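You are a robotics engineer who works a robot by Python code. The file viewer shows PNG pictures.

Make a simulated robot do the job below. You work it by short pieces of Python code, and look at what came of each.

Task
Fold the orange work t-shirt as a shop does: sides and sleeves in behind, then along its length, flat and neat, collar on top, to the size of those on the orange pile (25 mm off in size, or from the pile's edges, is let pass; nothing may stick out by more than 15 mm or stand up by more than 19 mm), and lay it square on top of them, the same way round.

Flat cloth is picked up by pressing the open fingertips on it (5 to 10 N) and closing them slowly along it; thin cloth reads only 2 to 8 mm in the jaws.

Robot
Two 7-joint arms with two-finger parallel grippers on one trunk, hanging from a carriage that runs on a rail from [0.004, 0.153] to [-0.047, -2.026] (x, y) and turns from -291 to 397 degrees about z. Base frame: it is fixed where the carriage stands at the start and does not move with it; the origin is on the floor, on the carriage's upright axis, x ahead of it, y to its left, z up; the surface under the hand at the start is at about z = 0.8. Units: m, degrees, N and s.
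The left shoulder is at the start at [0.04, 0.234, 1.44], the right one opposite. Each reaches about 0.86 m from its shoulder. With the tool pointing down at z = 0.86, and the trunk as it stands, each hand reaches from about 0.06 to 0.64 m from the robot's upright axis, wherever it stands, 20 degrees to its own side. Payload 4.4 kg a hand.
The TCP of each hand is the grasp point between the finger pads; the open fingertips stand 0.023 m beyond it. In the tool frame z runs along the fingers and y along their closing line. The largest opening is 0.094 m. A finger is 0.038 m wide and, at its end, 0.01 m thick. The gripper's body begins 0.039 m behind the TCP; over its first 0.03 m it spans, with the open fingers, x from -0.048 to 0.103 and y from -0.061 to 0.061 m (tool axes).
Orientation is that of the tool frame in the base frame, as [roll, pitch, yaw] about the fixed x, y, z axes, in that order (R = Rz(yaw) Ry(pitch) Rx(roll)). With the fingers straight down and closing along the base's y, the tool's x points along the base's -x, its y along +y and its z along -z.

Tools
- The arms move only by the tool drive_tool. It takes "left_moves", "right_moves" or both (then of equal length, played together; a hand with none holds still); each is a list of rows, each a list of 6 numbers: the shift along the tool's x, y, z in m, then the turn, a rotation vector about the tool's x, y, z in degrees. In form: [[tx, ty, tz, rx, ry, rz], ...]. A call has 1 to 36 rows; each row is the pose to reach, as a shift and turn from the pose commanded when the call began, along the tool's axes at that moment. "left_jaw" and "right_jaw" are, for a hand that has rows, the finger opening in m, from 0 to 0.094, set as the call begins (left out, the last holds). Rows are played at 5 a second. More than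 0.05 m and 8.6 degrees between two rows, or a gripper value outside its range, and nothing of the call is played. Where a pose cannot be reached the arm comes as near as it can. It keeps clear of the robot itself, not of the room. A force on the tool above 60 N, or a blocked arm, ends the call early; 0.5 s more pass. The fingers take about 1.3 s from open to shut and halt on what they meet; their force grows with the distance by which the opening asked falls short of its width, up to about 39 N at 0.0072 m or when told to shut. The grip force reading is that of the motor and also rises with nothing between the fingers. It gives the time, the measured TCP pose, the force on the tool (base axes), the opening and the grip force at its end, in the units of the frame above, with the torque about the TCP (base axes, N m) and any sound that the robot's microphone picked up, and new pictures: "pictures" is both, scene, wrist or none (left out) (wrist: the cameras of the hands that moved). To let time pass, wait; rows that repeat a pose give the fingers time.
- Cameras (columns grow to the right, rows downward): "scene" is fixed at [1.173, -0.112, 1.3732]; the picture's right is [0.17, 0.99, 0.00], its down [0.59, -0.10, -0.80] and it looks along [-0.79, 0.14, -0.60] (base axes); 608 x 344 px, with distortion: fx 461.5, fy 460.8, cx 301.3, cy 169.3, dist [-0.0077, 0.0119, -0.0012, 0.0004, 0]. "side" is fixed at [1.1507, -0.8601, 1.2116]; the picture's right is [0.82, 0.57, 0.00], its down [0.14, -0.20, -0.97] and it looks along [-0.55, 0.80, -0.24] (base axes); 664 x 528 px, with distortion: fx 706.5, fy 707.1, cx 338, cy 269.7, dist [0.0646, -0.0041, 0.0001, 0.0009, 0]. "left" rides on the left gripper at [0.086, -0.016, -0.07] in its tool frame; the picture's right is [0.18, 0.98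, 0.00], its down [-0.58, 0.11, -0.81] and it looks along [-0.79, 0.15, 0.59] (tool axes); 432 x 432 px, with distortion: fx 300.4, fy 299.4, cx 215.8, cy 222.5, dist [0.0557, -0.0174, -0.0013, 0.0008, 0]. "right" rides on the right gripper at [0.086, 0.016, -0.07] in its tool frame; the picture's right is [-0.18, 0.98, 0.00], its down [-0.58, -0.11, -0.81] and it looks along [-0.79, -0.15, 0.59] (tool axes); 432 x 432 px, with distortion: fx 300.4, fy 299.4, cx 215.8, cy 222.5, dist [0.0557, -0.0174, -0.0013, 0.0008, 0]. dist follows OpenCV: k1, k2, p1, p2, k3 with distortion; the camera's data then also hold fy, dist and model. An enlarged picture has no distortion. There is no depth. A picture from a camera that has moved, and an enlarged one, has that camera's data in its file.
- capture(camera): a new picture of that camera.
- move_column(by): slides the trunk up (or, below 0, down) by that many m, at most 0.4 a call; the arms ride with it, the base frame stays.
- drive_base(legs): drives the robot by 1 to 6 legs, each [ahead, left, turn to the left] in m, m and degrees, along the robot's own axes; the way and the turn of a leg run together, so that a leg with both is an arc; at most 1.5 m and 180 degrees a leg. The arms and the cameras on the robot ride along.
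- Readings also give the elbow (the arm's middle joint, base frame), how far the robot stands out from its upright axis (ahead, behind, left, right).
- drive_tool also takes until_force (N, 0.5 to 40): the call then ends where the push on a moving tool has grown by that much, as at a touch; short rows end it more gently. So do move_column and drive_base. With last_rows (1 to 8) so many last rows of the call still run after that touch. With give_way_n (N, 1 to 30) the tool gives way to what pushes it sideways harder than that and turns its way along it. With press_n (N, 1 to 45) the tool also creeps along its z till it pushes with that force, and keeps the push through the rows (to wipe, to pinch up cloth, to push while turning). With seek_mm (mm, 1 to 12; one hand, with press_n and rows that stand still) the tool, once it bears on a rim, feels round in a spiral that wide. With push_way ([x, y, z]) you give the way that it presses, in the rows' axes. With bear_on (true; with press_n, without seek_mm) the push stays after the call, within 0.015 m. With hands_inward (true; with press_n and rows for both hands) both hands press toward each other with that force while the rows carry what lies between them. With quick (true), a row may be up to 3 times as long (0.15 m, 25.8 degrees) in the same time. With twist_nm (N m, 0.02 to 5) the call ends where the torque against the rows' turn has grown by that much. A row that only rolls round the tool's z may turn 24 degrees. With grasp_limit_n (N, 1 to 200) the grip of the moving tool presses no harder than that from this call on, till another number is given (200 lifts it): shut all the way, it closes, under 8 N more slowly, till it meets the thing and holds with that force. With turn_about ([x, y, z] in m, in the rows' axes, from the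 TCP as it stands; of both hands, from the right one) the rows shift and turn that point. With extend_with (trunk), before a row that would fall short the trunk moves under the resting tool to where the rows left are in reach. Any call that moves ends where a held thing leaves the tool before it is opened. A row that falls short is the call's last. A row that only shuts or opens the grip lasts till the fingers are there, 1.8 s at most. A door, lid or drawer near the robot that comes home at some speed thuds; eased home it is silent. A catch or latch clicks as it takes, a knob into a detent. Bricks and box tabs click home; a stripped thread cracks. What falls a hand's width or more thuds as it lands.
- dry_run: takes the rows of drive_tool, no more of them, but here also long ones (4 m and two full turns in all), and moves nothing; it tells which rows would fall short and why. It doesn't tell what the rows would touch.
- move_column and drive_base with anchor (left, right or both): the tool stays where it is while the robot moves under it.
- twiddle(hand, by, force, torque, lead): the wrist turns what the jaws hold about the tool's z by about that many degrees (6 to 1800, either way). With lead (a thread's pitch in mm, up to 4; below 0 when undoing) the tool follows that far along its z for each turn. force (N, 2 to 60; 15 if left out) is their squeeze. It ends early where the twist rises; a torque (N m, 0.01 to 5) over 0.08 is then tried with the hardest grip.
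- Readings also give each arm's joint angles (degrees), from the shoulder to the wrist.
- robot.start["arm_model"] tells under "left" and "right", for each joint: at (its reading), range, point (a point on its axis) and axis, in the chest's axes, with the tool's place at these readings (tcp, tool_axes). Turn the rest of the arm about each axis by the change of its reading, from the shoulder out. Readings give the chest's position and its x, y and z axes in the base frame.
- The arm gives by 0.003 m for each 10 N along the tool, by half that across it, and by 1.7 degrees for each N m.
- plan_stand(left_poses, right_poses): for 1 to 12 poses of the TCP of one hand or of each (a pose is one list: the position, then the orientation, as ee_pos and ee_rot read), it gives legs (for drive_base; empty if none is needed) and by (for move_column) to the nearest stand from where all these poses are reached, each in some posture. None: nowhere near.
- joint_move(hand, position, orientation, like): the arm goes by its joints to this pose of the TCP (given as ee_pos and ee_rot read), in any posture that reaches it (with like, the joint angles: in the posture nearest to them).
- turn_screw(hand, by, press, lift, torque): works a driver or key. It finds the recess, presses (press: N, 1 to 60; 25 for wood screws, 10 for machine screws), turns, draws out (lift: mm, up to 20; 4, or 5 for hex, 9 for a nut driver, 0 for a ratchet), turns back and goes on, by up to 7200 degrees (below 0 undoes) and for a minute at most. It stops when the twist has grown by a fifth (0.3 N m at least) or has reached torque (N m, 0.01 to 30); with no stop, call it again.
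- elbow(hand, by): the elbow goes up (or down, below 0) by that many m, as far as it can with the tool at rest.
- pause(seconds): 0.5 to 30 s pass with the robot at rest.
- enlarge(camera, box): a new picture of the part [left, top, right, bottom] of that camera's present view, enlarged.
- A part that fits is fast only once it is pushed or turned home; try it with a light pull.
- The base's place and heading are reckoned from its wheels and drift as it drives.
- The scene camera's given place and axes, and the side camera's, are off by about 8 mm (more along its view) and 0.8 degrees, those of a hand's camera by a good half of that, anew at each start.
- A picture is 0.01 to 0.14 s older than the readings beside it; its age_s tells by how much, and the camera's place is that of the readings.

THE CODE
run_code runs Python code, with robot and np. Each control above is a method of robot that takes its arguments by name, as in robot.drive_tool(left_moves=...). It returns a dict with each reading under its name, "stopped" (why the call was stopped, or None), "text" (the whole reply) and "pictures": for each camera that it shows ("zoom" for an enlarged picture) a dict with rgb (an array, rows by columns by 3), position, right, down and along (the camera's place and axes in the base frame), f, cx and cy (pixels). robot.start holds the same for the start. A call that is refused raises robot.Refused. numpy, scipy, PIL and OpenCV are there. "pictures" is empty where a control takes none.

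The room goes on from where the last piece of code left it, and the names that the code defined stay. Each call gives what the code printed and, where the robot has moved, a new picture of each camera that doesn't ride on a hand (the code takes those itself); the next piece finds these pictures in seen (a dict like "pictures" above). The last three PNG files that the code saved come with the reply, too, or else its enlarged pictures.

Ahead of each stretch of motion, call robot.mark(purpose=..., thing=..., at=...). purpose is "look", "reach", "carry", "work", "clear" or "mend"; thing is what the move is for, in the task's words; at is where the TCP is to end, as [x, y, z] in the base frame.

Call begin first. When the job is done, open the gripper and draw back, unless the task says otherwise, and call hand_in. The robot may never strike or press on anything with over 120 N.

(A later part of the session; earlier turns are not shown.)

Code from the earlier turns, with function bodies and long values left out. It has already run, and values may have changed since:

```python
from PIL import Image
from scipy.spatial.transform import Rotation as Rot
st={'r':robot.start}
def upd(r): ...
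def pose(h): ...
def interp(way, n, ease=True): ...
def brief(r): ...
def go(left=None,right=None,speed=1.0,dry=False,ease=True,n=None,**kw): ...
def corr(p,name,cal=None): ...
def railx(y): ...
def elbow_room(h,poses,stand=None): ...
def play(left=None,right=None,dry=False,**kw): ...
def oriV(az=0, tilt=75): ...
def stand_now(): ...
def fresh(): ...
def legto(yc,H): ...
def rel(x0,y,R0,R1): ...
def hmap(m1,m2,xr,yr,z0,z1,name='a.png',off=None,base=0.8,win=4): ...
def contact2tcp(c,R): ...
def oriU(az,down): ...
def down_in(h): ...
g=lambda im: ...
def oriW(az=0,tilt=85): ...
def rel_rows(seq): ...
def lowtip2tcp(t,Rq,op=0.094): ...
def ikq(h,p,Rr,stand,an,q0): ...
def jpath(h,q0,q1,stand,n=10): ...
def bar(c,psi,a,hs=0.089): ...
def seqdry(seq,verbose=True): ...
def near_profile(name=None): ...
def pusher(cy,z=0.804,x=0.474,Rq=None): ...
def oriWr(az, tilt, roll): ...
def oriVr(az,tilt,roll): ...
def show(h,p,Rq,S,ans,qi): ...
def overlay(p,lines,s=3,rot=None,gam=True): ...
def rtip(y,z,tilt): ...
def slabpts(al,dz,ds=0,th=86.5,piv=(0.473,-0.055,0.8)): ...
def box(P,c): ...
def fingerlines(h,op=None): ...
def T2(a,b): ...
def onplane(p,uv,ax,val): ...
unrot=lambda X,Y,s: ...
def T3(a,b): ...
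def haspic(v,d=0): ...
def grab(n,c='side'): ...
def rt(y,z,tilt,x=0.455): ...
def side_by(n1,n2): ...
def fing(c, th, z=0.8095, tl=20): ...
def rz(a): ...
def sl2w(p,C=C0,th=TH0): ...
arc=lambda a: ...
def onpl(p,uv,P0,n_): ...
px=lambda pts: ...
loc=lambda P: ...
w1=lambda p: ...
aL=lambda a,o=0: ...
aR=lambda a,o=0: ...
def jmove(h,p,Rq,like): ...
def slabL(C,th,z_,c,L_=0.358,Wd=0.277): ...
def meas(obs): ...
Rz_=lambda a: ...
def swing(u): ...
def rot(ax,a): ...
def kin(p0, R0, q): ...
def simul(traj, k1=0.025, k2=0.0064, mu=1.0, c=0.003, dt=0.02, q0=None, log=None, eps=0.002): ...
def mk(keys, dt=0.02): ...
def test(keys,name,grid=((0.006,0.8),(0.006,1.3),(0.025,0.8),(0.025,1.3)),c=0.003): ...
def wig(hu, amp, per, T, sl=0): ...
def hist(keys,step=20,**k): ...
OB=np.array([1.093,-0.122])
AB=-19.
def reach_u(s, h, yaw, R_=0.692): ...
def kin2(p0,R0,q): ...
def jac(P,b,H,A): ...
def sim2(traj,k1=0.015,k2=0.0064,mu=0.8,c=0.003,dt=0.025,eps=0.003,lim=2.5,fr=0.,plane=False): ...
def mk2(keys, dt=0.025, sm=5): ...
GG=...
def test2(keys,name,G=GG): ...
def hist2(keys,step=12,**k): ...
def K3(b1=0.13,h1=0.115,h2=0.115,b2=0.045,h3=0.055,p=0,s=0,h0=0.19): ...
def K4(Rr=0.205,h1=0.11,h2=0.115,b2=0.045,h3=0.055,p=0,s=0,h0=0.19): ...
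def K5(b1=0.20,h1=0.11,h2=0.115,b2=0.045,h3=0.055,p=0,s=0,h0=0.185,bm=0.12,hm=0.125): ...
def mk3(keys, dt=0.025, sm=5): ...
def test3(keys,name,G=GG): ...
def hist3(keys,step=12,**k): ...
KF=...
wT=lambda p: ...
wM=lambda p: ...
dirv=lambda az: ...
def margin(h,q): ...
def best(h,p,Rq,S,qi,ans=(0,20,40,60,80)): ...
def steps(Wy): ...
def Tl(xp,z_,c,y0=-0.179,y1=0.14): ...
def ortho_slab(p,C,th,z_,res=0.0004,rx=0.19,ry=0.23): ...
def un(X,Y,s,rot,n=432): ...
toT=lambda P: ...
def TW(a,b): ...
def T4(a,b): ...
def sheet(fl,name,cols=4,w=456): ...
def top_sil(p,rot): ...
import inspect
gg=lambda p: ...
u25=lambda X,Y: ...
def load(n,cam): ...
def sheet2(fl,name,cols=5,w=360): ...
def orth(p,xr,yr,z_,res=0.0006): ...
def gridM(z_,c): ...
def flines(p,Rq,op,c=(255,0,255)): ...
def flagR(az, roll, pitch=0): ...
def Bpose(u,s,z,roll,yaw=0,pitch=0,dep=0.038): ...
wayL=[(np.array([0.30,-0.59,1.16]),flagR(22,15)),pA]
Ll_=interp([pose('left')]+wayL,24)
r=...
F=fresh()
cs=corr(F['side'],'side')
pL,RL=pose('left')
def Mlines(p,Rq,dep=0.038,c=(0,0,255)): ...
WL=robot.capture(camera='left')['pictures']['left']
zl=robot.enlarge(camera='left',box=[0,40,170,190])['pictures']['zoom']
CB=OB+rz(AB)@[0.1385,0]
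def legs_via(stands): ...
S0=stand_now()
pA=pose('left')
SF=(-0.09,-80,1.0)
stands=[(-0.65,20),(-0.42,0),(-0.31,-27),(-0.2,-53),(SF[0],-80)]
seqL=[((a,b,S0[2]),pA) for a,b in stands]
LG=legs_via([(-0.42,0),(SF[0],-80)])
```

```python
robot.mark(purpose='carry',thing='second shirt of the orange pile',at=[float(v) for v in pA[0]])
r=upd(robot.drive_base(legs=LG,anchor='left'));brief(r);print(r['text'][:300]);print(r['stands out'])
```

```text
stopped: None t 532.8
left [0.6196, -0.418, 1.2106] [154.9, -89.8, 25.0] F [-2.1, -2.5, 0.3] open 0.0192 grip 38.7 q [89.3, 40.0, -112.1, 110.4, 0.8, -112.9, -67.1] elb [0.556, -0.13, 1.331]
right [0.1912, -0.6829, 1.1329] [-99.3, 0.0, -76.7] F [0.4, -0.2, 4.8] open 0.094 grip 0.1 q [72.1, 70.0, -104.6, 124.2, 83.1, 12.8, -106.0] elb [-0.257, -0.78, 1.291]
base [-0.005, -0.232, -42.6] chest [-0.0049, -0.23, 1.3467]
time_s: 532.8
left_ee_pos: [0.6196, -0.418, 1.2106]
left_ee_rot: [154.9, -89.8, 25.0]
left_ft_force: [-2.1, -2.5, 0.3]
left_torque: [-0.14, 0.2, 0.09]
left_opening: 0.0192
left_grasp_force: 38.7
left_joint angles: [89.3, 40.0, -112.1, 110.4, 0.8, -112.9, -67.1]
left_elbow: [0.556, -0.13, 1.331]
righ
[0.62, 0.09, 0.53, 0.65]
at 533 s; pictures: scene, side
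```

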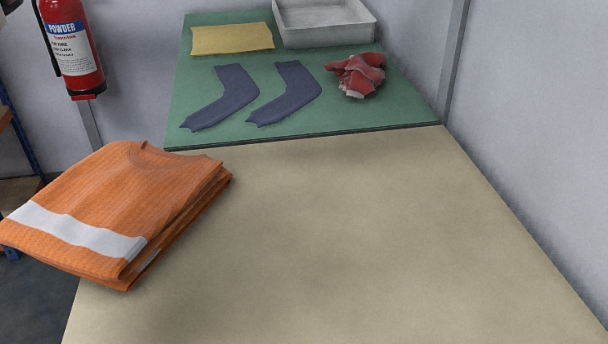

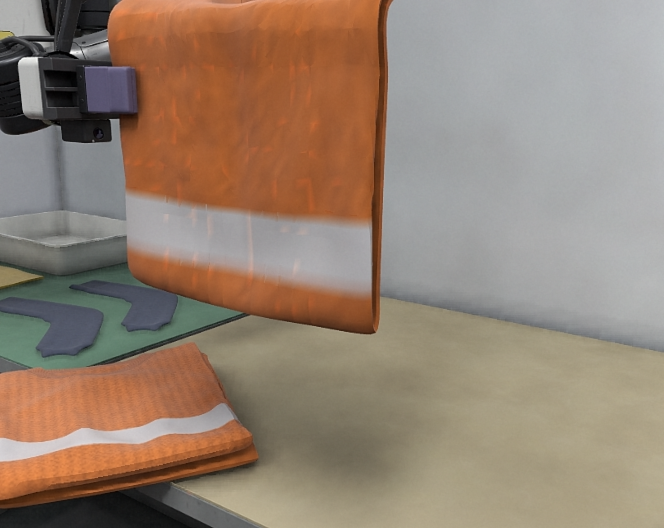

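```python
pA2=(np.array([0.86,-0.27,1.15]),flagR(-14,90))
Ll_=interp([pose('left'),pA2],16);print(steps([pose('left')]+Ll_))
S0=stand_now()
seqL=[(S0,pA2)]+[((a,b,S0[2]),pA2) for a,b in((-0.16,-61),(SF[0],-80))]
print([elbow_room('left',[ps],s_) for s_,ps in seqL])
if play(rel_rows(seqL),None,dry=True):
    robot.mark(purpose='carry',thing='second shirt of the orange pile',at=[float(v) for v in pA2[0]])
    r=play(Ll_,None)
    r=upd(robot.drive_base(legs=[legto(SF[0],-80)],anchor='left'));brief(r);print(r['stands out'])
```

```text
(np.float64(0.0231), np.float64(1.11))
['reach max 0.575, elbow y max 0.030, z min 1.049', 'reach max 0.541, elbow y max 0.050, z min 1.029', 'reach max 0.526, elbow y max 0.055, z min 1.021']
every row is in reach
stopped: None t 537.2
left [0.8583, -0.27, 1.1498] [149.4, -89.7, 16.7] F [-1.4, -2.4, -0.5] open 0.0192 grip 38.8 q [87.5, 60.0, -120.2, 81.2, -20.5, -56.2, -50.3] elb [0.548, 0.002, 1.322]
right [0.1909, -0.6829, 1.1328] [-99.4, 0.0, -76.7] F [0.0, -1.4, 4.6] open 0.094 grip 0.0 q [72.2, 70.0, -104.6, 124.3, 83.1, 12.8, -106.0] elb [-0.257, -0.78, 1.291]
base [-0.005, -0.2319, -42.6] chest [-0.0051, -0.23, 1.3466]
stopped: None t 542.9
left [0.8604, -0.26, 1.1497] [-162.1, -89.8, -31.4] F [-2.7, -1.9, -1.1] open 0.0192 grip 39.1 q [87.1, 100.7, -121.1, 93.7, -20.0, -64.9, -52.1] elb [0.594, 0.026, 1.333]
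right [-0.1165, -0.5699, 1.133] [-99.3, 0.0, -113.4] F [0.0, -1.6, 4.4] open 0.094 grip 0.0 q [72.1, 70.0, -104.6, 124.2, 83.0, 12.9, -106.0] elb [-0.534, -0.379, 1.291]
base [-0.0065, -0.0921, -79.1] chest [-0.0025, -0.0896, 1.3469]
[0.5, 0.09, 0.85, 0.65]
at 543 s; pictures: scene, side
```

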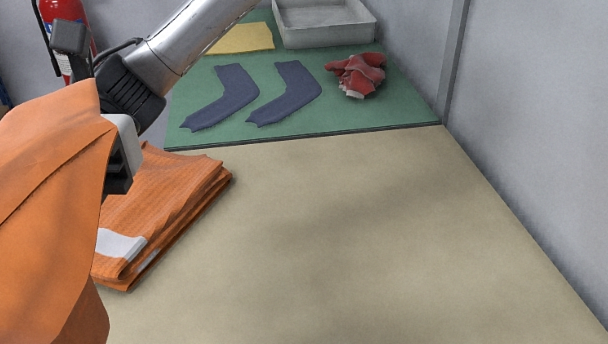

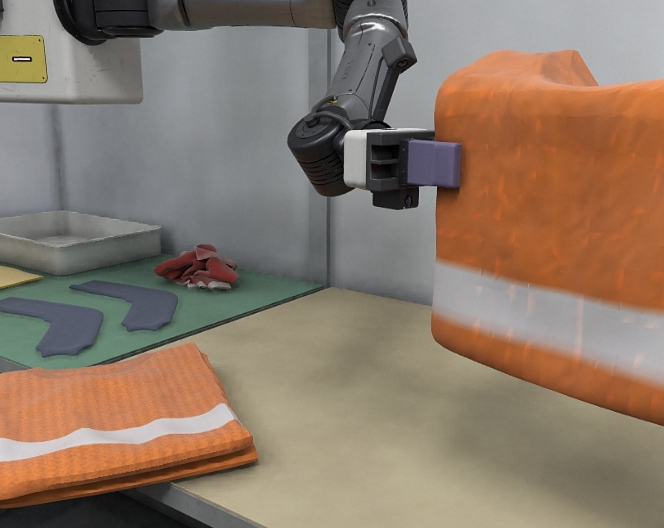

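```python
F=fresh();pL,RL=pose('left')
def Mmodel(p,Rq,a1=0,a2=0,col=(90,90,90),fo=(0,0,0),dep=0.038,c=(0,0,255)):
    # tool frame: z along width, x to collar, y = top face normal
    L=[];o=p+Rq.apply([0,0,-(dep-0.023)]);R_=Rq;w=0.0923
    for i,a in enumerate((0,a1,a2)):
        R_=R_*Rot.from_euler('x',a,degrees=True)
        f=lambda s,u,y=0:o+R_.apply([s,y,u])
        L+=[(f(-.06,0),f(.06,0),c),(f(-.06,w),f(.06,w),c),(f(-.06,0),f(-.06,w),c),(f(.06,0),f(.06,w),c)]
        for sg,an in((1,col[i]),(-1,fo[i])):
            e=(sg*(0.06+0.119*np.cos(np.radians(an))),-0.119*np.sin(np.radians(an)))
            L+=[(f(sg*.06,0),f(e[0],0,e[1]),c),(f(sg*.06,w),f(e[0],w,e[1]),c),(f(e[0],0,e[1]),f(e[0],w,e[1]),c)]
        o=f(0,w)
    return L
print(RL.as_matrix().round(2))
L=Mmodel(pL,RL)+fingerlines('left')
Image.fromarray(overlay(corr(F['scene'],'scene'),L,2.5)).save('a.png');Image.fromarray(overlay(corr(F['side'],'side'),L,2)).save('b.png')
test3(KF,'KF');print(GG)
```

```text
[[ 0.   -0.23  0.97]
 [-0.   -0.97 -0.23]
 [ 1.   -0.   -0.  ]]
KF
   {'k1': 0.015, 'mu': 0.5} flag [-19.  -6.  -0. 104.  -1. 101.  -2. 102.] end [ 22. -22.  17.  19.   1.   1.  -0.   0.] Nmax 13.6 butt 0.057
   {'k1': 0.015, 'mu': 0.8} flag [-19.  -6.  -0. 104.  -1. 101.  -2. 102.] end [ 22. -22.  17.  22.   1.   1.  -0.   0.] Nmax 13.6 butt 0.048
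   {'k1': 0.015, 'mu': 1.1} flag [-19.  -6.  -0. 104.  -1. 101.  -2. 102.] end [ 22. -22.  17.  24.   1.   1.  -0.   0.] Nmax 13.6 butt 0.070
   {'k1': 0.007, 'mu': 0.8} flag [-10.  -5.  -0. 104.  -0. 101.  -1. 102.] end [ 22. -22.  17.  22.   1.   1.  -0.   0.] Nmax 10.7 butt 0.048
   {'k1': 0.028, 'mu': 1.0} flag [  4.   1.  -0. 104.   0. 101.   0. 102.] end [ 22. -21.  17.  23.   1.   1.   0.   0.] Nmax 13.8 butt 0.083
   {'k1': 0.004, 'k2': 0.002, 'lim': 1.05, 'fr': 0.002, 'mu': 0.9} flag [32.  0.  8. 61.  7. 61.  7. 61.] end [-53.  61.  17.  22.  35.  49.  60.  60.] Nmax 19.7 butt 0.125
[{'k1': 0.015, 'mu': 0.5}, {'k1': 0.015, 'mu': 0.8}, {'k1': 0.015, 'mu': 1.1}, {'k1': 0.007, 'mu': 0.8}, {'k1': 0.028, 'mu': 1.0}, {'k1': 0.004, 'k2': 0.002, 'lim': 1.05, 'fr': 0.002, 'mu': 0.9}]
at 543 s; pictures: a.png, b.png
```

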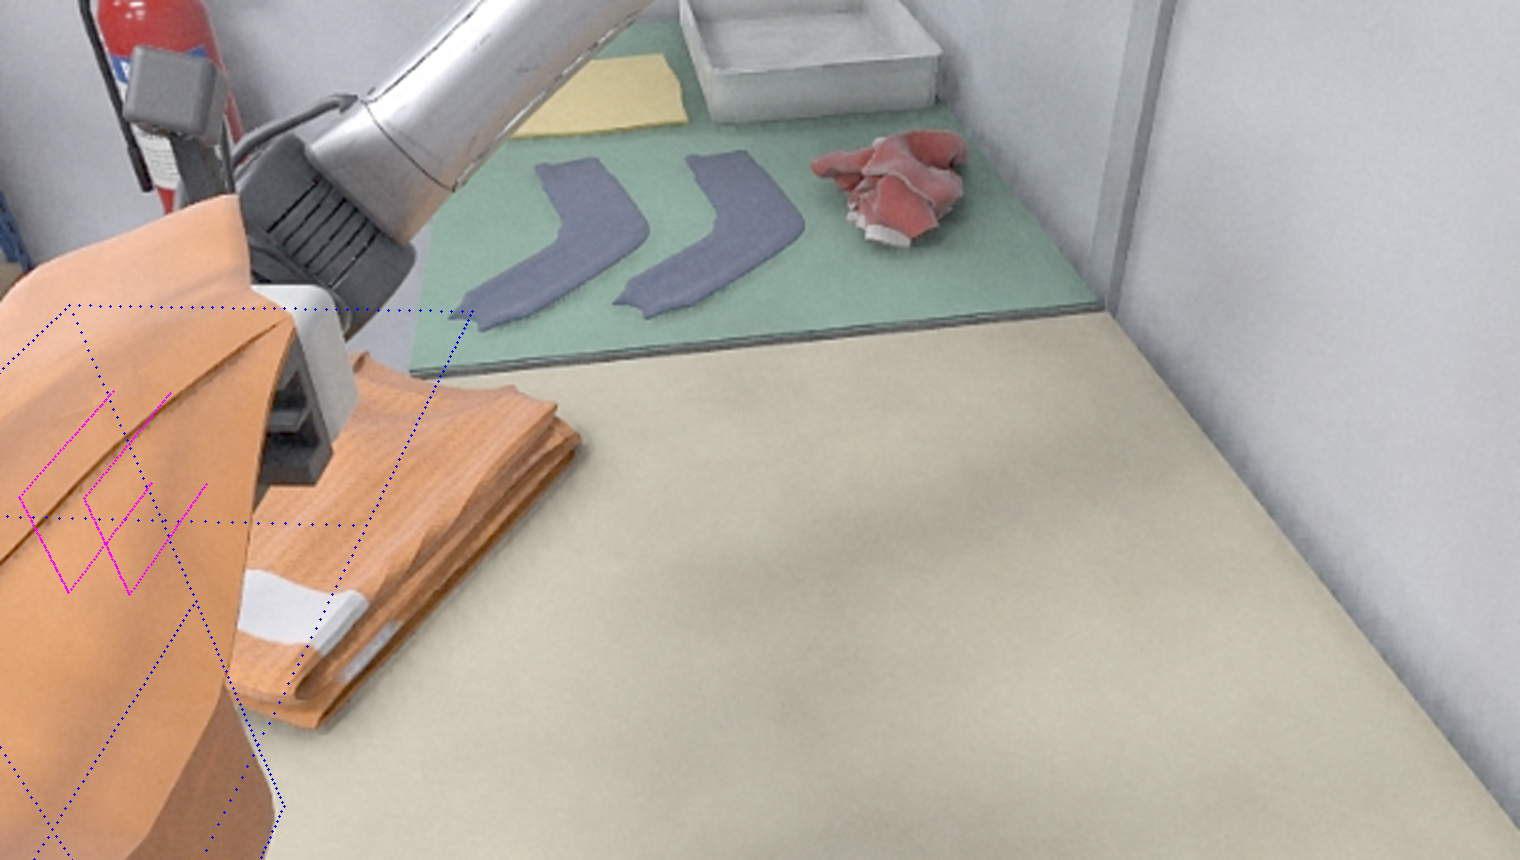

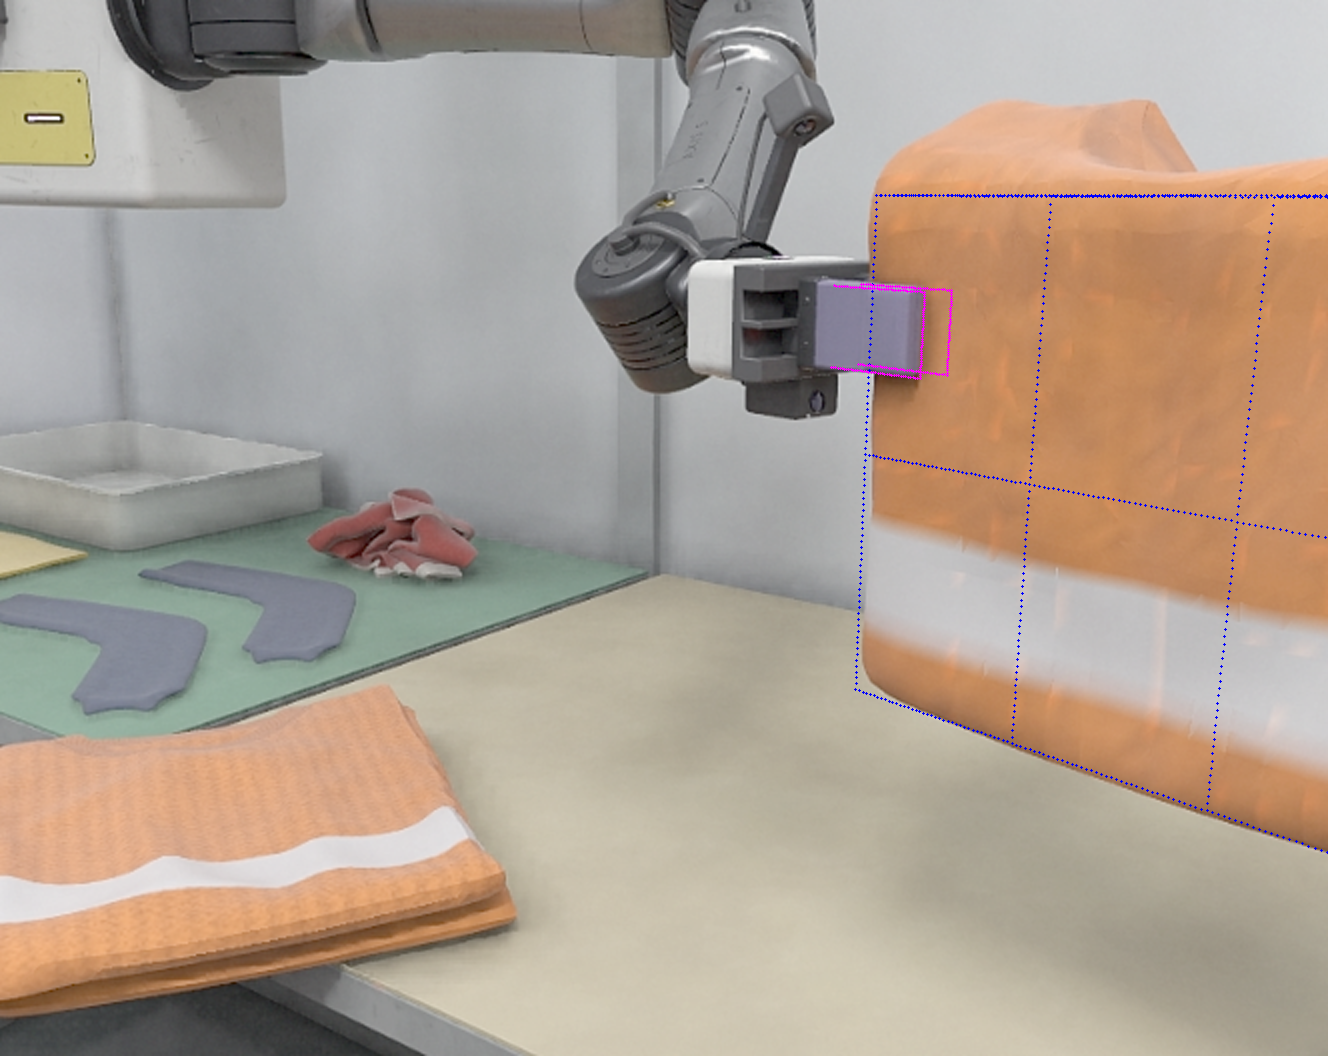

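```python
pO=(np.array([0.47,-0.56,1.11]),oriV(-3,76))
Rr_=interp([pose('right'),pO],18);print(steps([pose('right')]+Rr_))
S0=stand_now();SF=(S0[0],S0[1],1.0)
print(elbow_room('right',[pO],S0),elbow_room('right',[pO],SF),elbow_room('left',[pose('left')],SF))
okA=play(None,Rr_,dry=True)
okB=play(rel_rows([((S0[0],S0[1],z_),pose('left')) for z_ in(1.25,1.1,1.0)]),rel_rows([((S0[0],S0[1],z_),pO) for z_ in(1.347,1.15,1.0)]),dry=True)
```

```text
(np.float64(0.0418), np.float64(1.49))
reach max 0.687, elbow y max -0.315, z min 1.171 reach max 0.675, elbow y max -0.295, z min 0.985 reach max 0.509, elbow y max 0.069, z min 0.855
right hand would fall short: row 18 (row 18: joint 2 at its end (1 is at the shoulder); short by 0.008 m and 0.0 degrees; the last pose is in reach with the trunk moved by -0.05 m; with extend_with the robot looks for a place from which the rows are in reach)
right hand would fall short: row 1 (row 1: joint 2 at its end (1 is at the shoulder); short by 0.007 m and 0.0 degrees; another posture of the arm reaches the last pose; with extend_with the robot looks for a place from which the rows are in reach)
at 543 s; pictures: scene, side
```

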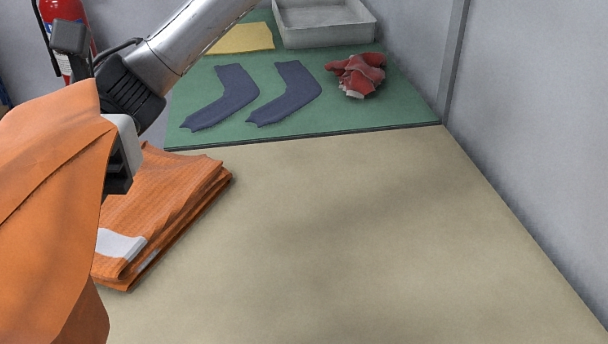

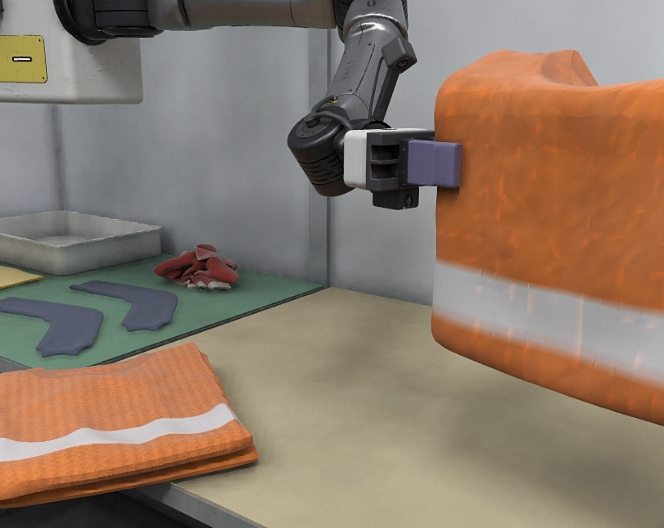

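```python
pO=(np.array([0.43,-0.58,1.13]),oriV(-3,76))
Rr_=interp([pose('right'),pO],17)
okA=play(None,Rr_,dry=True)
okB=play(rel_rows([((S0[0],S0[1],z_),pose('left')) for z_ in(1.25,1.1,1.0)]),rel_rows([((S0[0],S0[1],z_),pO) for z_ in(1.347,1.15,1.0)]),dry=True)
if okA and okB:
    robot.mark(purpose='look',thing='orange pile',at=[float(v) for v in pO[0]])
    r=play(None,Rr_)
    robot.mark(purpose='carry',thing='second shirt of the orange pile',at=[float(v) for v in pose('left')[0]])
    r=upd(robot.move_column(by=float(1.005-st['r']['chest position'][2]),anchor='both'));brief(r)
    WL=robot.capture(camera='left')['pictures']['left'];WR=robot.capture(camera='right')['pictures']['right']
    Image.fromarray(np.hstack([overlay(WL,[],2,2),overlay(WR,[],2,-1)])).save('c.png')
```

```text
every row is in reach
every row is in reach
stopped: None t 546.7
left [0.8602, -0.2597, 1.1494] [-151.7, -89.7, -41.7] F [-4.0, -1.7, -0.1] open 0.0192 grip 38.8 q [87.1, 100.7, -121.1, 93.8, -20.0, -64.9, -52.2] elb [0.594, 0.026, 1.333]
right [0.4303, -0.5798, 1.1293] [-103.9, -0.1, -93.0] F [-0.6, -0.7, 3.5] open 0.094 grip 0.0 q [69.3, -16.3, -88.9, 48.7, 128.4, -11.7, -150.1] elb [-0.032, -0.47, 1.223]
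base [-0.0066, -0.092, -79.1] chest [-0.0027, -0.0893, 1.3467]
stopped: None t 552.2
left [0.8601, -0.2599, 1.1504] [-163.1, -89.8, -30.4] F [-4.3, -0.8, -1.0] open 0.0192 grip 38.4 q [93.0, 105.0, -68.2, 97.9, 16.9, -62.4, -118.2] elb [0.585, 0.051, 1.014]
right [0.4298, -0.5799, 1.1305] [-103.9, -0.2, -93.0] F [0.5, -1.0, 1.9] open 0.094 grip 0.0 q [112.1, -15.7, -96.8, 51.0, 144.1, -20.2, -120.6] elb [-0.036, -0.47, 1.136]
base [-0.0066, -0.0921, -79.1] chest [-0.0026, -0.0895, 1.0065]
at 552 s; pictures: scene, side, c.png
```

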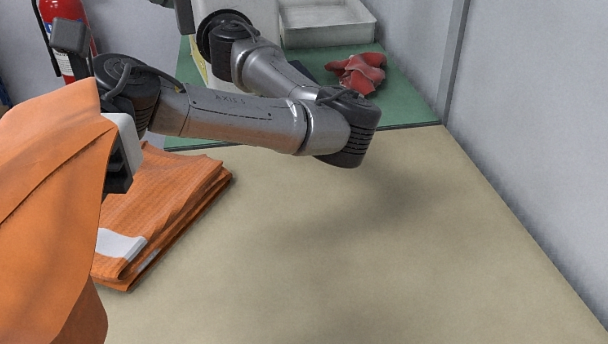

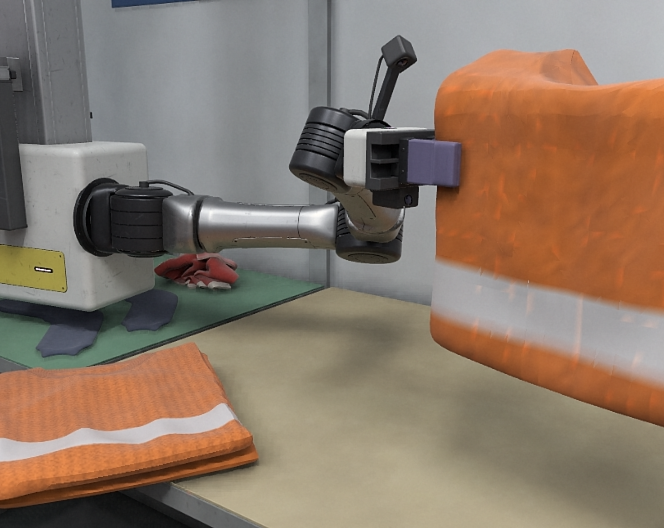

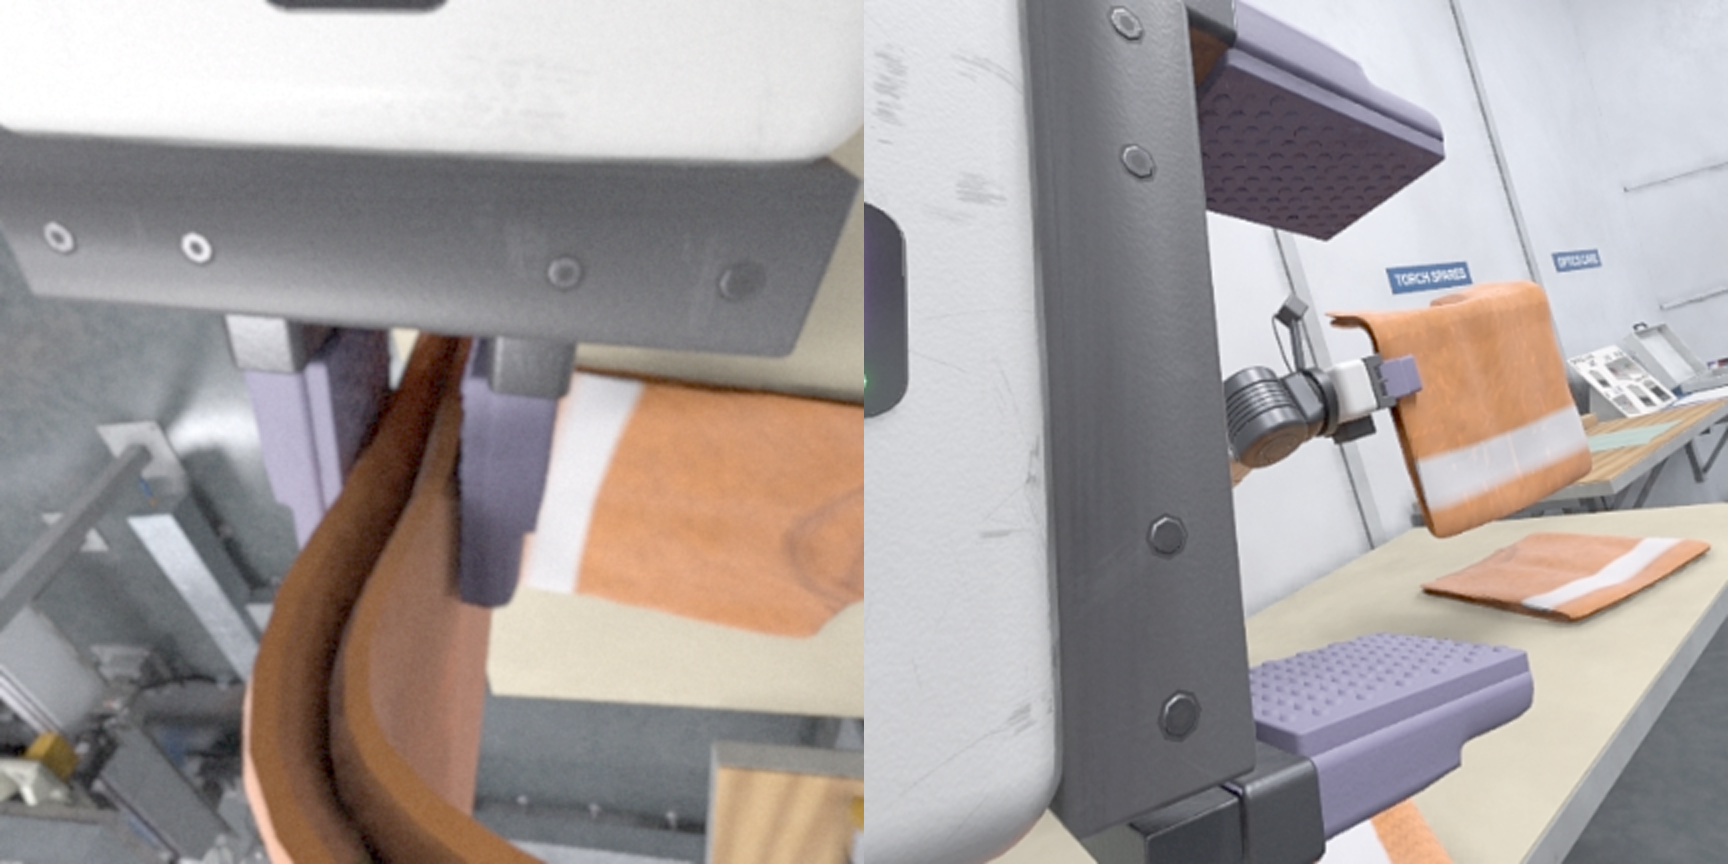

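```python
pL,RL=pose('left')
zr=robot.enlarge(camera='right',box=[130,0,330,200])['pictures']['zoom'];czr=corr(zr,'right')
L=slabL(CB,AB+90,0.812,(0,0,255))+Mmodel(pL,RL,col=(70,100,100),c=(0,255,0))+fingerlines('left')
Image.fromarray(overlay(czr,L,3,-1)).save('a.png')
zl=robot.enlarge(camera='left',box=[0,80,200,270])['pictures']['zoom'];czl=corr(zl,'left')
Image.fromarray(overlay(czl,slabL(CB,AB+90,0.812,(0,0,255)),2,2)).save('b.png')
```

```text
at 552 s; pictures: a.png, b.png
```

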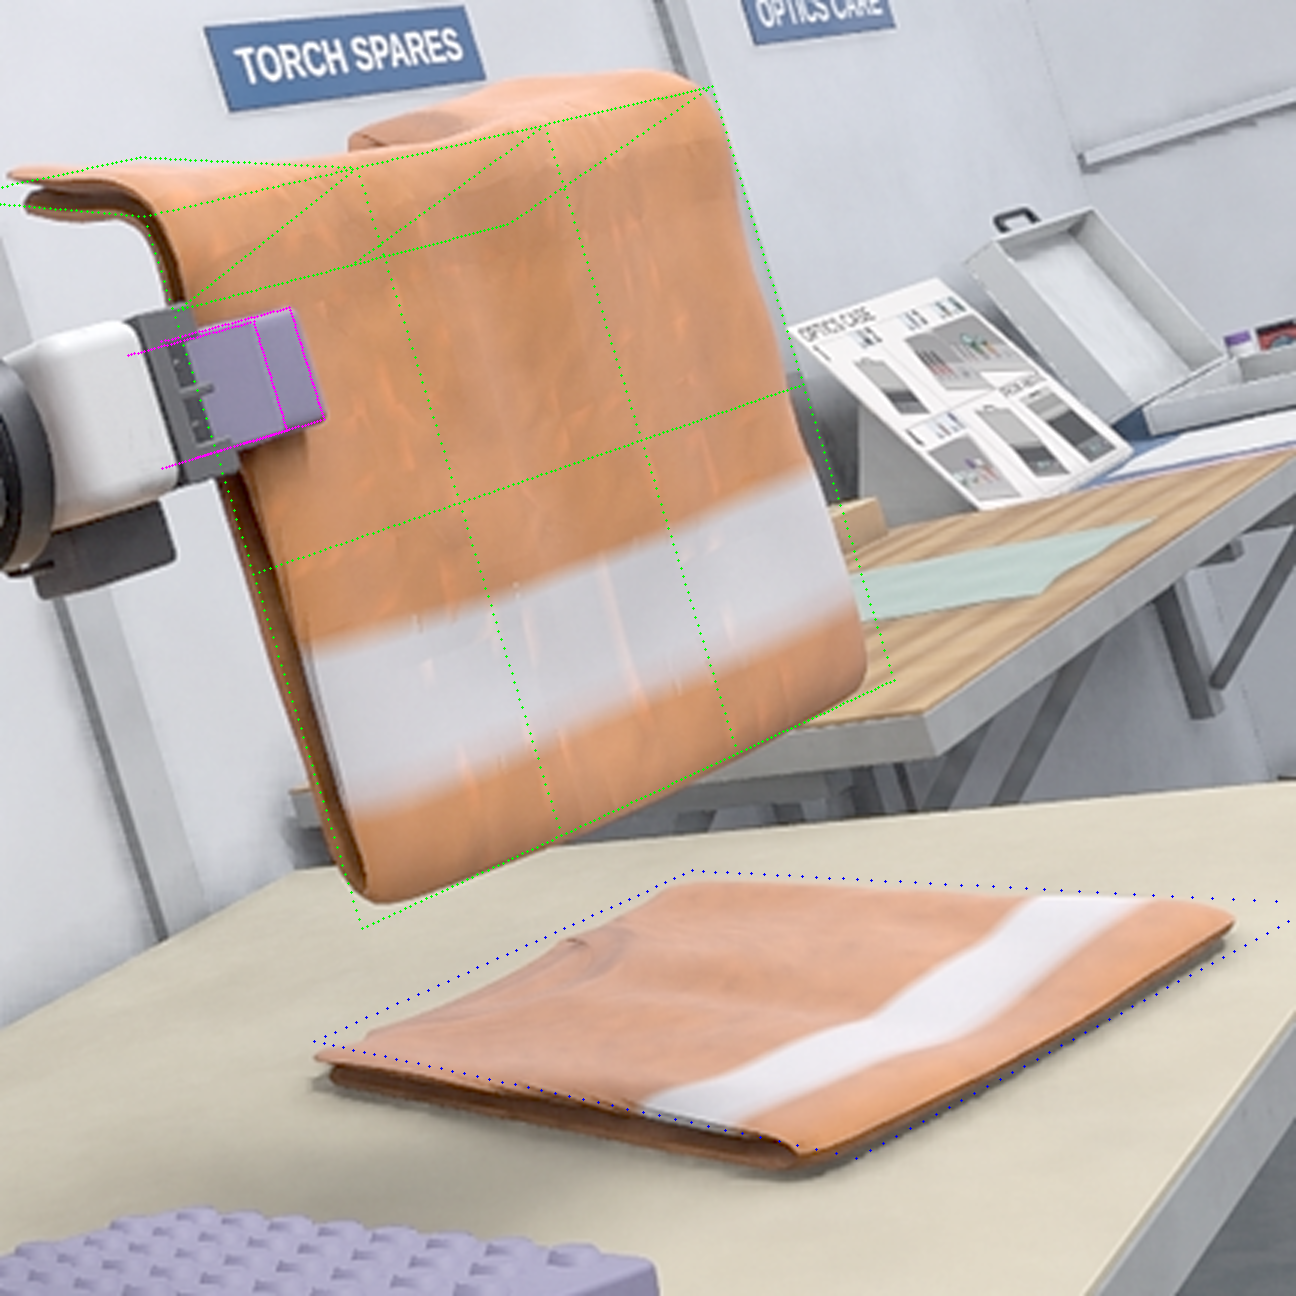

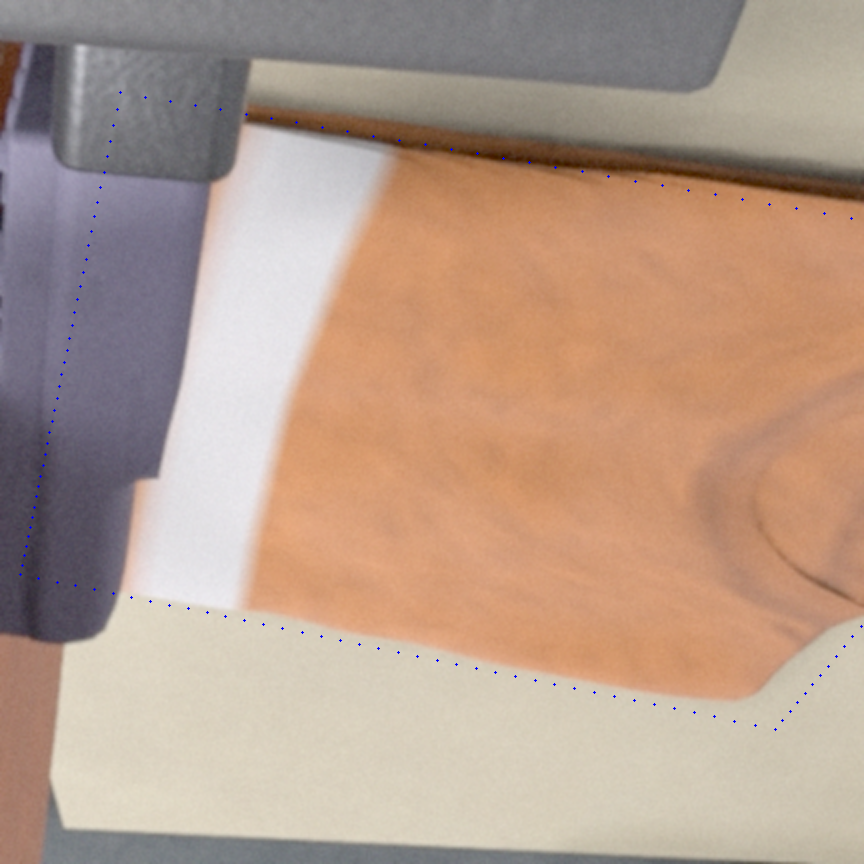

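```python
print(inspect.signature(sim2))
G2=[dict(k1=0.015,mu=m,lim=1.22) for m in(0.5,0.8,1.1)]+[dict(k1=0.007,mu=0.8,lim=1.22),dict(k1=0.028,mu=1.0,lim=1.22),dict(k1=0.008,k2=0.004,mu=0.9,lim=1.15)]
import time;t0=time.time();test3(KF,'KF',G2);print(time.time()-t0)
hist3(KF,step=10,k1=0.015,mu=0.8,lim=1.22)
```

```text
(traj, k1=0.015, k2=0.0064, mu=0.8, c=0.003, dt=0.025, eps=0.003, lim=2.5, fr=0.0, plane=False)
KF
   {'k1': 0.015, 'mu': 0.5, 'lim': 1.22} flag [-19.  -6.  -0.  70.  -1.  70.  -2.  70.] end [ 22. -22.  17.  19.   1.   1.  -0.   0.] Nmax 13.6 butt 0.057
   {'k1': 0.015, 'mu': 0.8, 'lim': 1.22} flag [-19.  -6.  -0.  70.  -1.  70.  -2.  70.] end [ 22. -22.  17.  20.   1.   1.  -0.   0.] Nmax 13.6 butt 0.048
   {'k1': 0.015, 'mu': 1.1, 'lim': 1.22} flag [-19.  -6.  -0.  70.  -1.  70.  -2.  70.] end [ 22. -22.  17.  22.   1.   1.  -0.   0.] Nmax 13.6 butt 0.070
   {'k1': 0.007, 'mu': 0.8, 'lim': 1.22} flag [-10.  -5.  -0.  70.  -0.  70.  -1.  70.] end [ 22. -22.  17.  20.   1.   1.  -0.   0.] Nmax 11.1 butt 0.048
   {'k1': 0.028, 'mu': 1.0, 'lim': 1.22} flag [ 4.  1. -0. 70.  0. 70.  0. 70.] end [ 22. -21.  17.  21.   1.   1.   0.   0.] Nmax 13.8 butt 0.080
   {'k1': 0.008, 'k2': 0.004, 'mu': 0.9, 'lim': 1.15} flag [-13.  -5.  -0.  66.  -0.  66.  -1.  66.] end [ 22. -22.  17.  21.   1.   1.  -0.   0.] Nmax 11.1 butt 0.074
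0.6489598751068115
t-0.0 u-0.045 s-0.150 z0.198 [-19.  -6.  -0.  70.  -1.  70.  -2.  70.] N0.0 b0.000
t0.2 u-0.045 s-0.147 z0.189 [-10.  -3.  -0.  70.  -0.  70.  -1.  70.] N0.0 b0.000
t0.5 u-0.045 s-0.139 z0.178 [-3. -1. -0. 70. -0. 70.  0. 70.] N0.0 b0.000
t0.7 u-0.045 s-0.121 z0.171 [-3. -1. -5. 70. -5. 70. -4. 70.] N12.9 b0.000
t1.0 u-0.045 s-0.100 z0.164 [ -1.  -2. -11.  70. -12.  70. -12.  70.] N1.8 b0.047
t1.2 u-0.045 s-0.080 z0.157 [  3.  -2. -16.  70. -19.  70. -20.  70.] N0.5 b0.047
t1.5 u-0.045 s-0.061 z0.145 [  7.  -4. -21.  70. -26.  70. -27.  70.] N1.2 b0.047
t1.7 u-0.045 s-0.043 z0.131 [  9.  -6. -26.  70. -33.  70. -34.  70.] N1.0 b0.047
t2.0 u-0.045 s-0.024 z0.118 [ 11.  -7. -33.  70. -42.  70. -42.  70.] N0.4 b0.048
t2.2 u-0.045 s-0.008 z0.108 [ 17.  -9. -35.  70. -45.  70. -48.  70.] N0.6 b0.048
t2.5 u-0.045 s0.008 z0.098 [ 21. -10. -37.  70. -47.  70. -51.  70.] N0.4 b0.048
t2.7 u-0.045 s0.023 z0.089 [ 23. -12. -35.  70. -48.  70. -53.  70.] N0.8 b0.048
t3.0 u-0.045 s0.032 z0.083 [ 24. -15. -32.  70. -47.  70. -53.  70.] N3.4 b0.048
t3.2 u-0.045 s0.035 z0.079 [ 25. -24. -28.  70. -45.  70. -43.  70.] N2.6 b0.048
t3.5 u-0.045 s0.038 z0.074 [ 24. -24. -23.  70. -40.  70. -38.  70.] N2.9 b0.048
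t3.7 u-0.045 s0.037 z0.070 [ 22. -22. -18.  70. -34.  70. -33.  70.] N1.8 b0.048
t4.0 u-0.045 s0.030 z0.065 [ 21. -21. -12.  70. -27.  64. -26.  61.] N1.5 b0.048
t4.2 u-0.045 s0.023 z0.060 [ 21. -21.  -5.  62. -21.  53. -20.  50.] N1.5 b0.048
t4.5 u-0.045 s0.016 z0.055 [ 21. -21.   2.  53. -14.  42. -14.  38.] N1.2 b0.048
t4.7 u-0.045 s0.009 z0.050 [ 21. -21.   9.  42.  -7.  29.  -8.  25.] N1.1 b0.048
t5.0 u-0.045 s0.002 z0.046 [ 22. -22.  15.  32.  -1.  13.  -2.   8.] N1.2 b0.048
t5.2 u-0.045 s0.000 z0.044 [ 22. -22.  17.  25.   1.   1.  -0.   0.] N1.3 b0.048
at 552 s; pictures: none, as the robot has not moved
```

```python
AB=-18.5;OB=np.array([1.091,-0.122])
def Bpose(u,s,z,roll,yaw=0,pitch=0,dep=0.036):
    Rq=flagR(AB+yaw,roll,pitch);p=np.r_[OB+rz(AB)@[u,s],0.8187+z]
    return (p+Rq.apply([0,0,dep-0.023]),Rq)
KF2=[(0,-0.045,-0.15,0.2,0,0,90),(0.4,-0.045,-0.145,0.178,0,0,90),(1.2,-0.045,-0.08,0.160,0,0,80),(2.0,-0.046,-0.02,0.117,0,0,65),(2.8,-0.049,0.022,0.087,0,0,50),(3.6,-0.052,0.03,0.072,0,0,35),(5,-0.047,0,0.046,0,0,0)]
test3(KF2,'KF2',G2)
P2=[Bpose(k[1],k[2],k[3],k[6]) for k in KF2]
for p_ in P2: print(p_[0].round(3),elbow_room('left',[p_]))
play(P2,None,dry=True)
```

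```text
KF2
   {'k1': 0.015, 'mu': 0.5, 'lim': 1.22} flag [-19.  -6.  -0.  70.  -1.  70.  -2.  70.] end [ 23. -23.  18.  21.   1.   1.  -0.   0.] Nmax 13.5 butt 0.047
   {'k1': 0.015, 'mu': 0.8, 'lim': 1.22} flag [-19.  -6.  -0.  70.  -1.  70.  -2.  70.] end [ 23. -23.  18.  22.   1.   1.  -0.   0.] Nmax 13.5 butt 0.052
   {'k1': 0.015, 'mu': 1.1, 'lim': 1.22} flag [-19.  -6.  -0.  70.  -1.  70.  -2.  70.] end [ 23. -23.  18.  26.   1.   1.  -0.   0.] Nmax 13.5 butt 0.077
   {'k1': 0.007, 'mu': 0.8, 'lim': 1.22} flag [-10.  -5.  -0.  70.  -0.  70.  -1.  70.] end [ 23. -23.  18.  22.   1.   1.  -0.   0.] Nmax 10.9 butt 0.047
   {'k1': 0.028, 'mu': 1.0, 'lim': 1.22} flag [ 4.  1. -0. 70.  0. 70.  0. 70.] end [ 23. -22.  18.  24.   1.   1.   0.   0.] Nmax 13.8 butt 0.076
   {'k1': 0.008, 'k2': 0.004, 'mu': 0.9, 'lim': 1.15} flag [-13.  -5.  -0.  66.  -0.  66.  -1.  66.] end [ 23. -23.  18.  23.   1.   1.  -0.   0.] Nmax 10.9 butt 0.109
[ 1.013 -0.254  1.019] reach max 0.635, elbow y max -0.002, z min 0.863
[ 1.015 -0.249  0.997] reach max 0.636, elbow y max 0.000, z min 0.852
[ 1.035 -0.188  0.979] reach max 0.649, elbow y max 0.021, z min 0.857
[ 1.053 -0.13   0.936] reach max 0.668, elbow y max 0.026, z min 0.861
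[ 1.064 -0.09   0.906] reach max 0.684, elbow y max 0.020, z min 0.873
[ 1.064 -0.081  0.891] reach max 0.687, elbow y max 0.018, z min 0.871
[ 1.059 -0.111  0.865] reach max 0.685, elbow y max 0.006, z min 0.854
every row is in reach
at 552 s; pictures: scene, side
```

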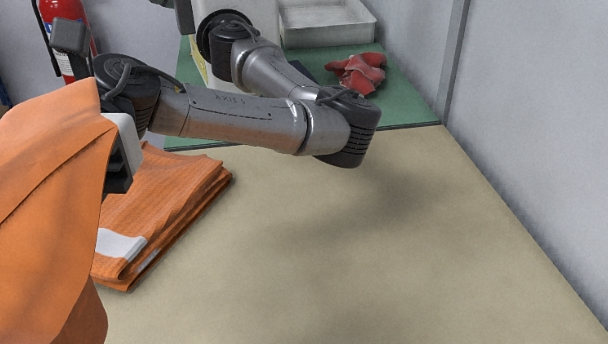

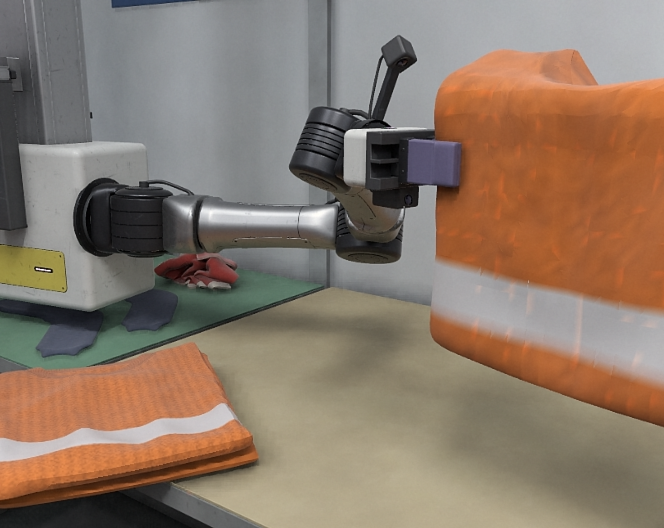

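```python
def look(name='c.png',box=[150,0,340,190],extra=[],s=2):
    global WL,WR,zr
    WL=robot.capture(camera='left')['pictures']['left'];zr=corr(robot.enlarge(camera='right',box=box)['pictures']['zoom'],'right')
    Image.fromarray(np.hstack([overlay(WL,[],2,2),overlay(zr,extra,2,-1)])).save(name)
robot.mark(purpose='carry',thing='second shirt of the orange pile',at=[float(v) for v in P2[0][0]])
r=go(left=[(P2[0][0]+[-0.02,0,0.04],P2[0][1]),P2[0]],n=14)
CB=OB+rz(AB)@[0.1385,0]
look(box=[190,0,350,160],extra=Mmodel(*pose('left'),col=(70,70,70),dep=0.036,c=(0,255,0))+slabL(CB,AB+90,0.815,(0,0,255)))
```

```text
stopped: None t 555.3
left [1.0134, -0.2542, 1.0169] [135.4, -89.9, 25.8] F [-2.4, -1.4, 0.0] open 0.0192 grip 39.2 q [87.5, 97.0, -85.8, 60.8, 3.3, -24.5, -94.2] elb [0.602, -0.002, 1.008]
right [0.4296, -0.58, 1.1298] [-103.9, -0.1, -93.1] F [0.8, -0.9, 2.1] open 0.094 grip 0.0 q [112.2, -15.7, -96.8, 50.9, 144.1, -20.3, -120.6] elb [-0.036, -0.47, 1.134]
base [-0.0066, -0.092, -79.1] chest [-0.0027, -0.0895, 1.005]
at 555 s; pictures: scene, side, c.png
```

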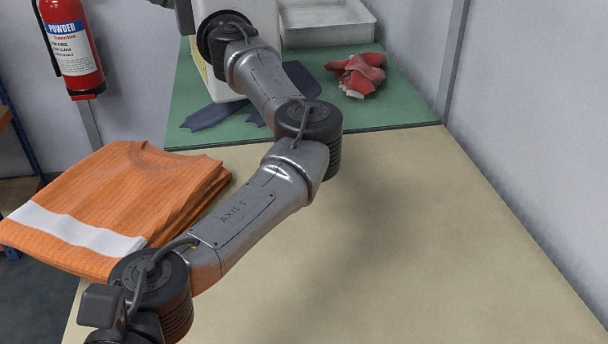

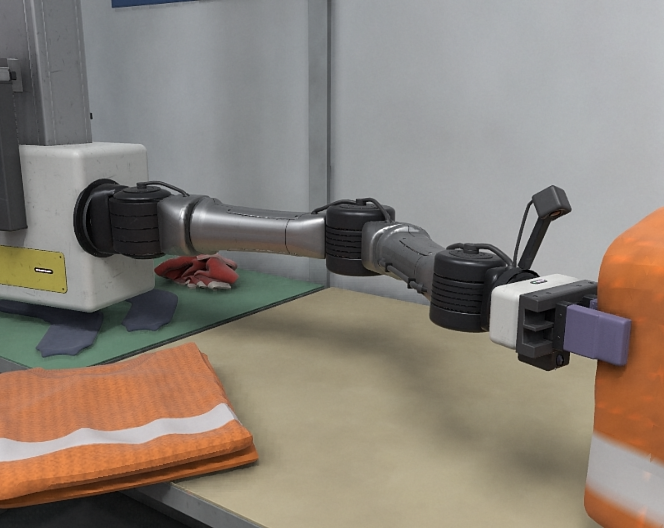

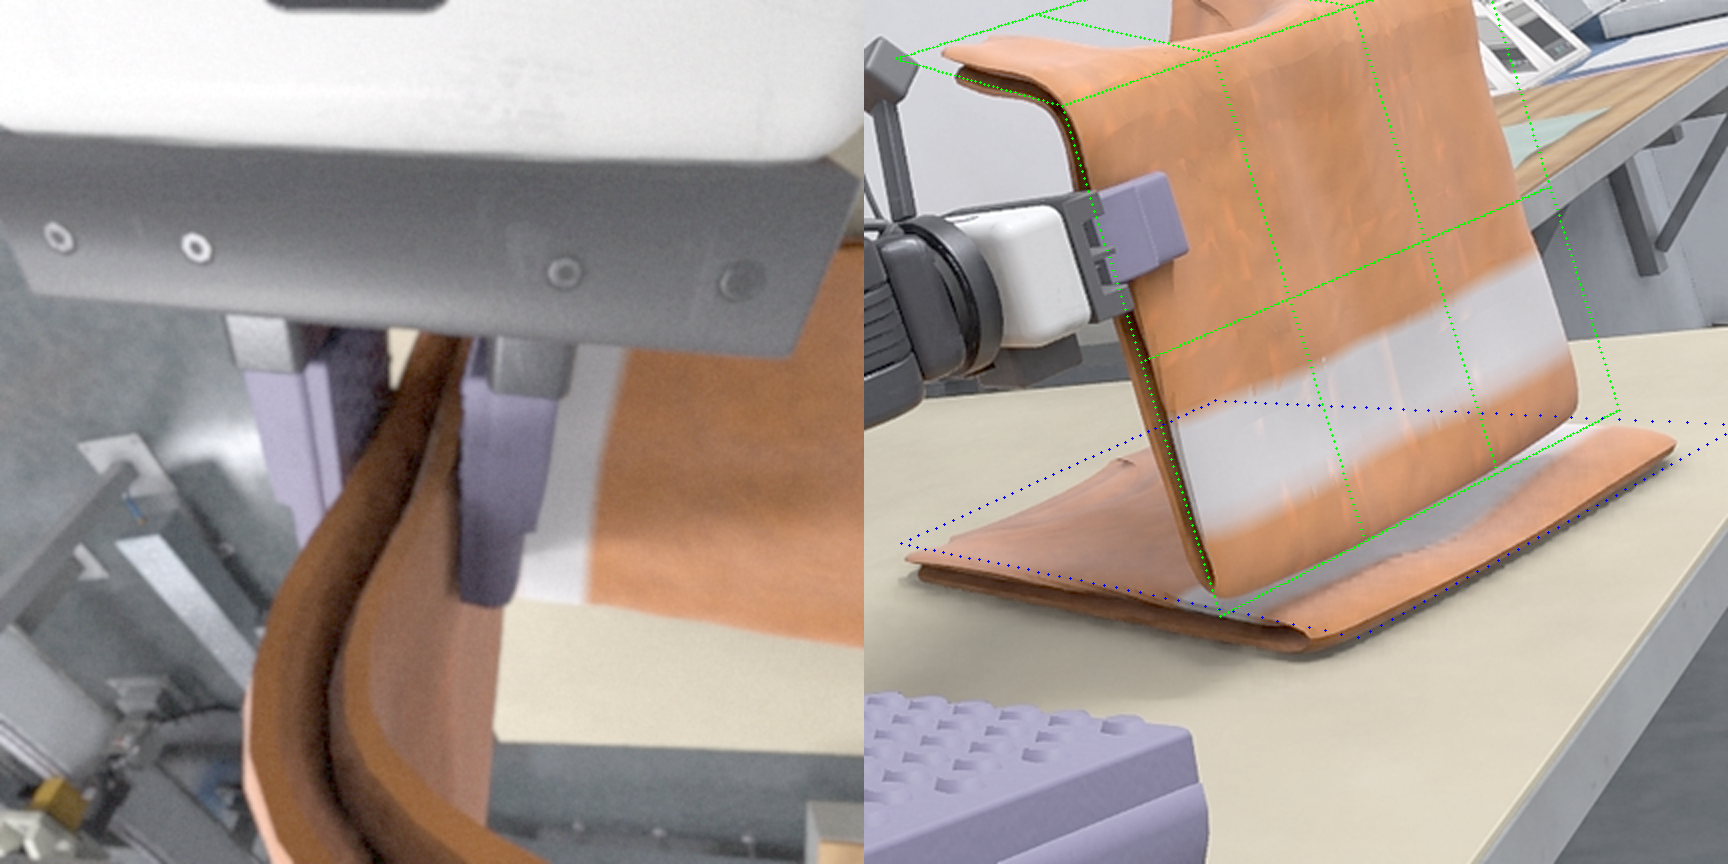

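```python
def keyrows(K,t0,t1,n):
    k=np.array(K,float);ts=np.linspace(t0,t1,n+1)[1:]
    V=np.stack([np.interp(ts,k[:,0],k[:,i]) for i in range(1,7)],1)
    return [Bpose(v[0],v[1],v[2],v[5],v[3],v[4]) for v in V]
Ll_=keyrows(KF2,0,2.0,15);print(steps([pose('left')]+Ll_))
if play(Ll_,None,dry=True):
    robot.mark(purpose='carry',thing='second shirt of the orange pile',at=[float(v) for v in P2[-1][0]])
    r=play(Ll_,None)
    look(box=[190,0,350,160],extra=slabL(CB,AB+90,0.815,(0,0,255)))
```

```text
(np.float64(0.0123), np.float64(2.5))
every row is in reach
stopped: None t 558.8
left [1.0524, -0.1292, 0.9365] [90.1, -65.2, 71.9] F [-2.8, -2.6, 0.0] open 0.0192 grip 39.1 q [123.5, 104.2, -119.2, 47.2, -30.3, -7.0, -42.9] elb [0.59, 0.028, 0.956]
right [0.4298, -0.58, 1.1296] [-103.9, -0.1, -93.1] F [0.5, -0.5, 2.7] open 0.094 grip 0.1 q [112.1, -15.7, -96.7, 50.9, 144.0, -20.3, -120.6] elb [-0.036, -0.47, 1.134]
base [-0.0066, -0.092, -79.1] chest [-0.0026, -0.0894, 1.0052]
at 559 s; pictures: scene, side, c.png
```

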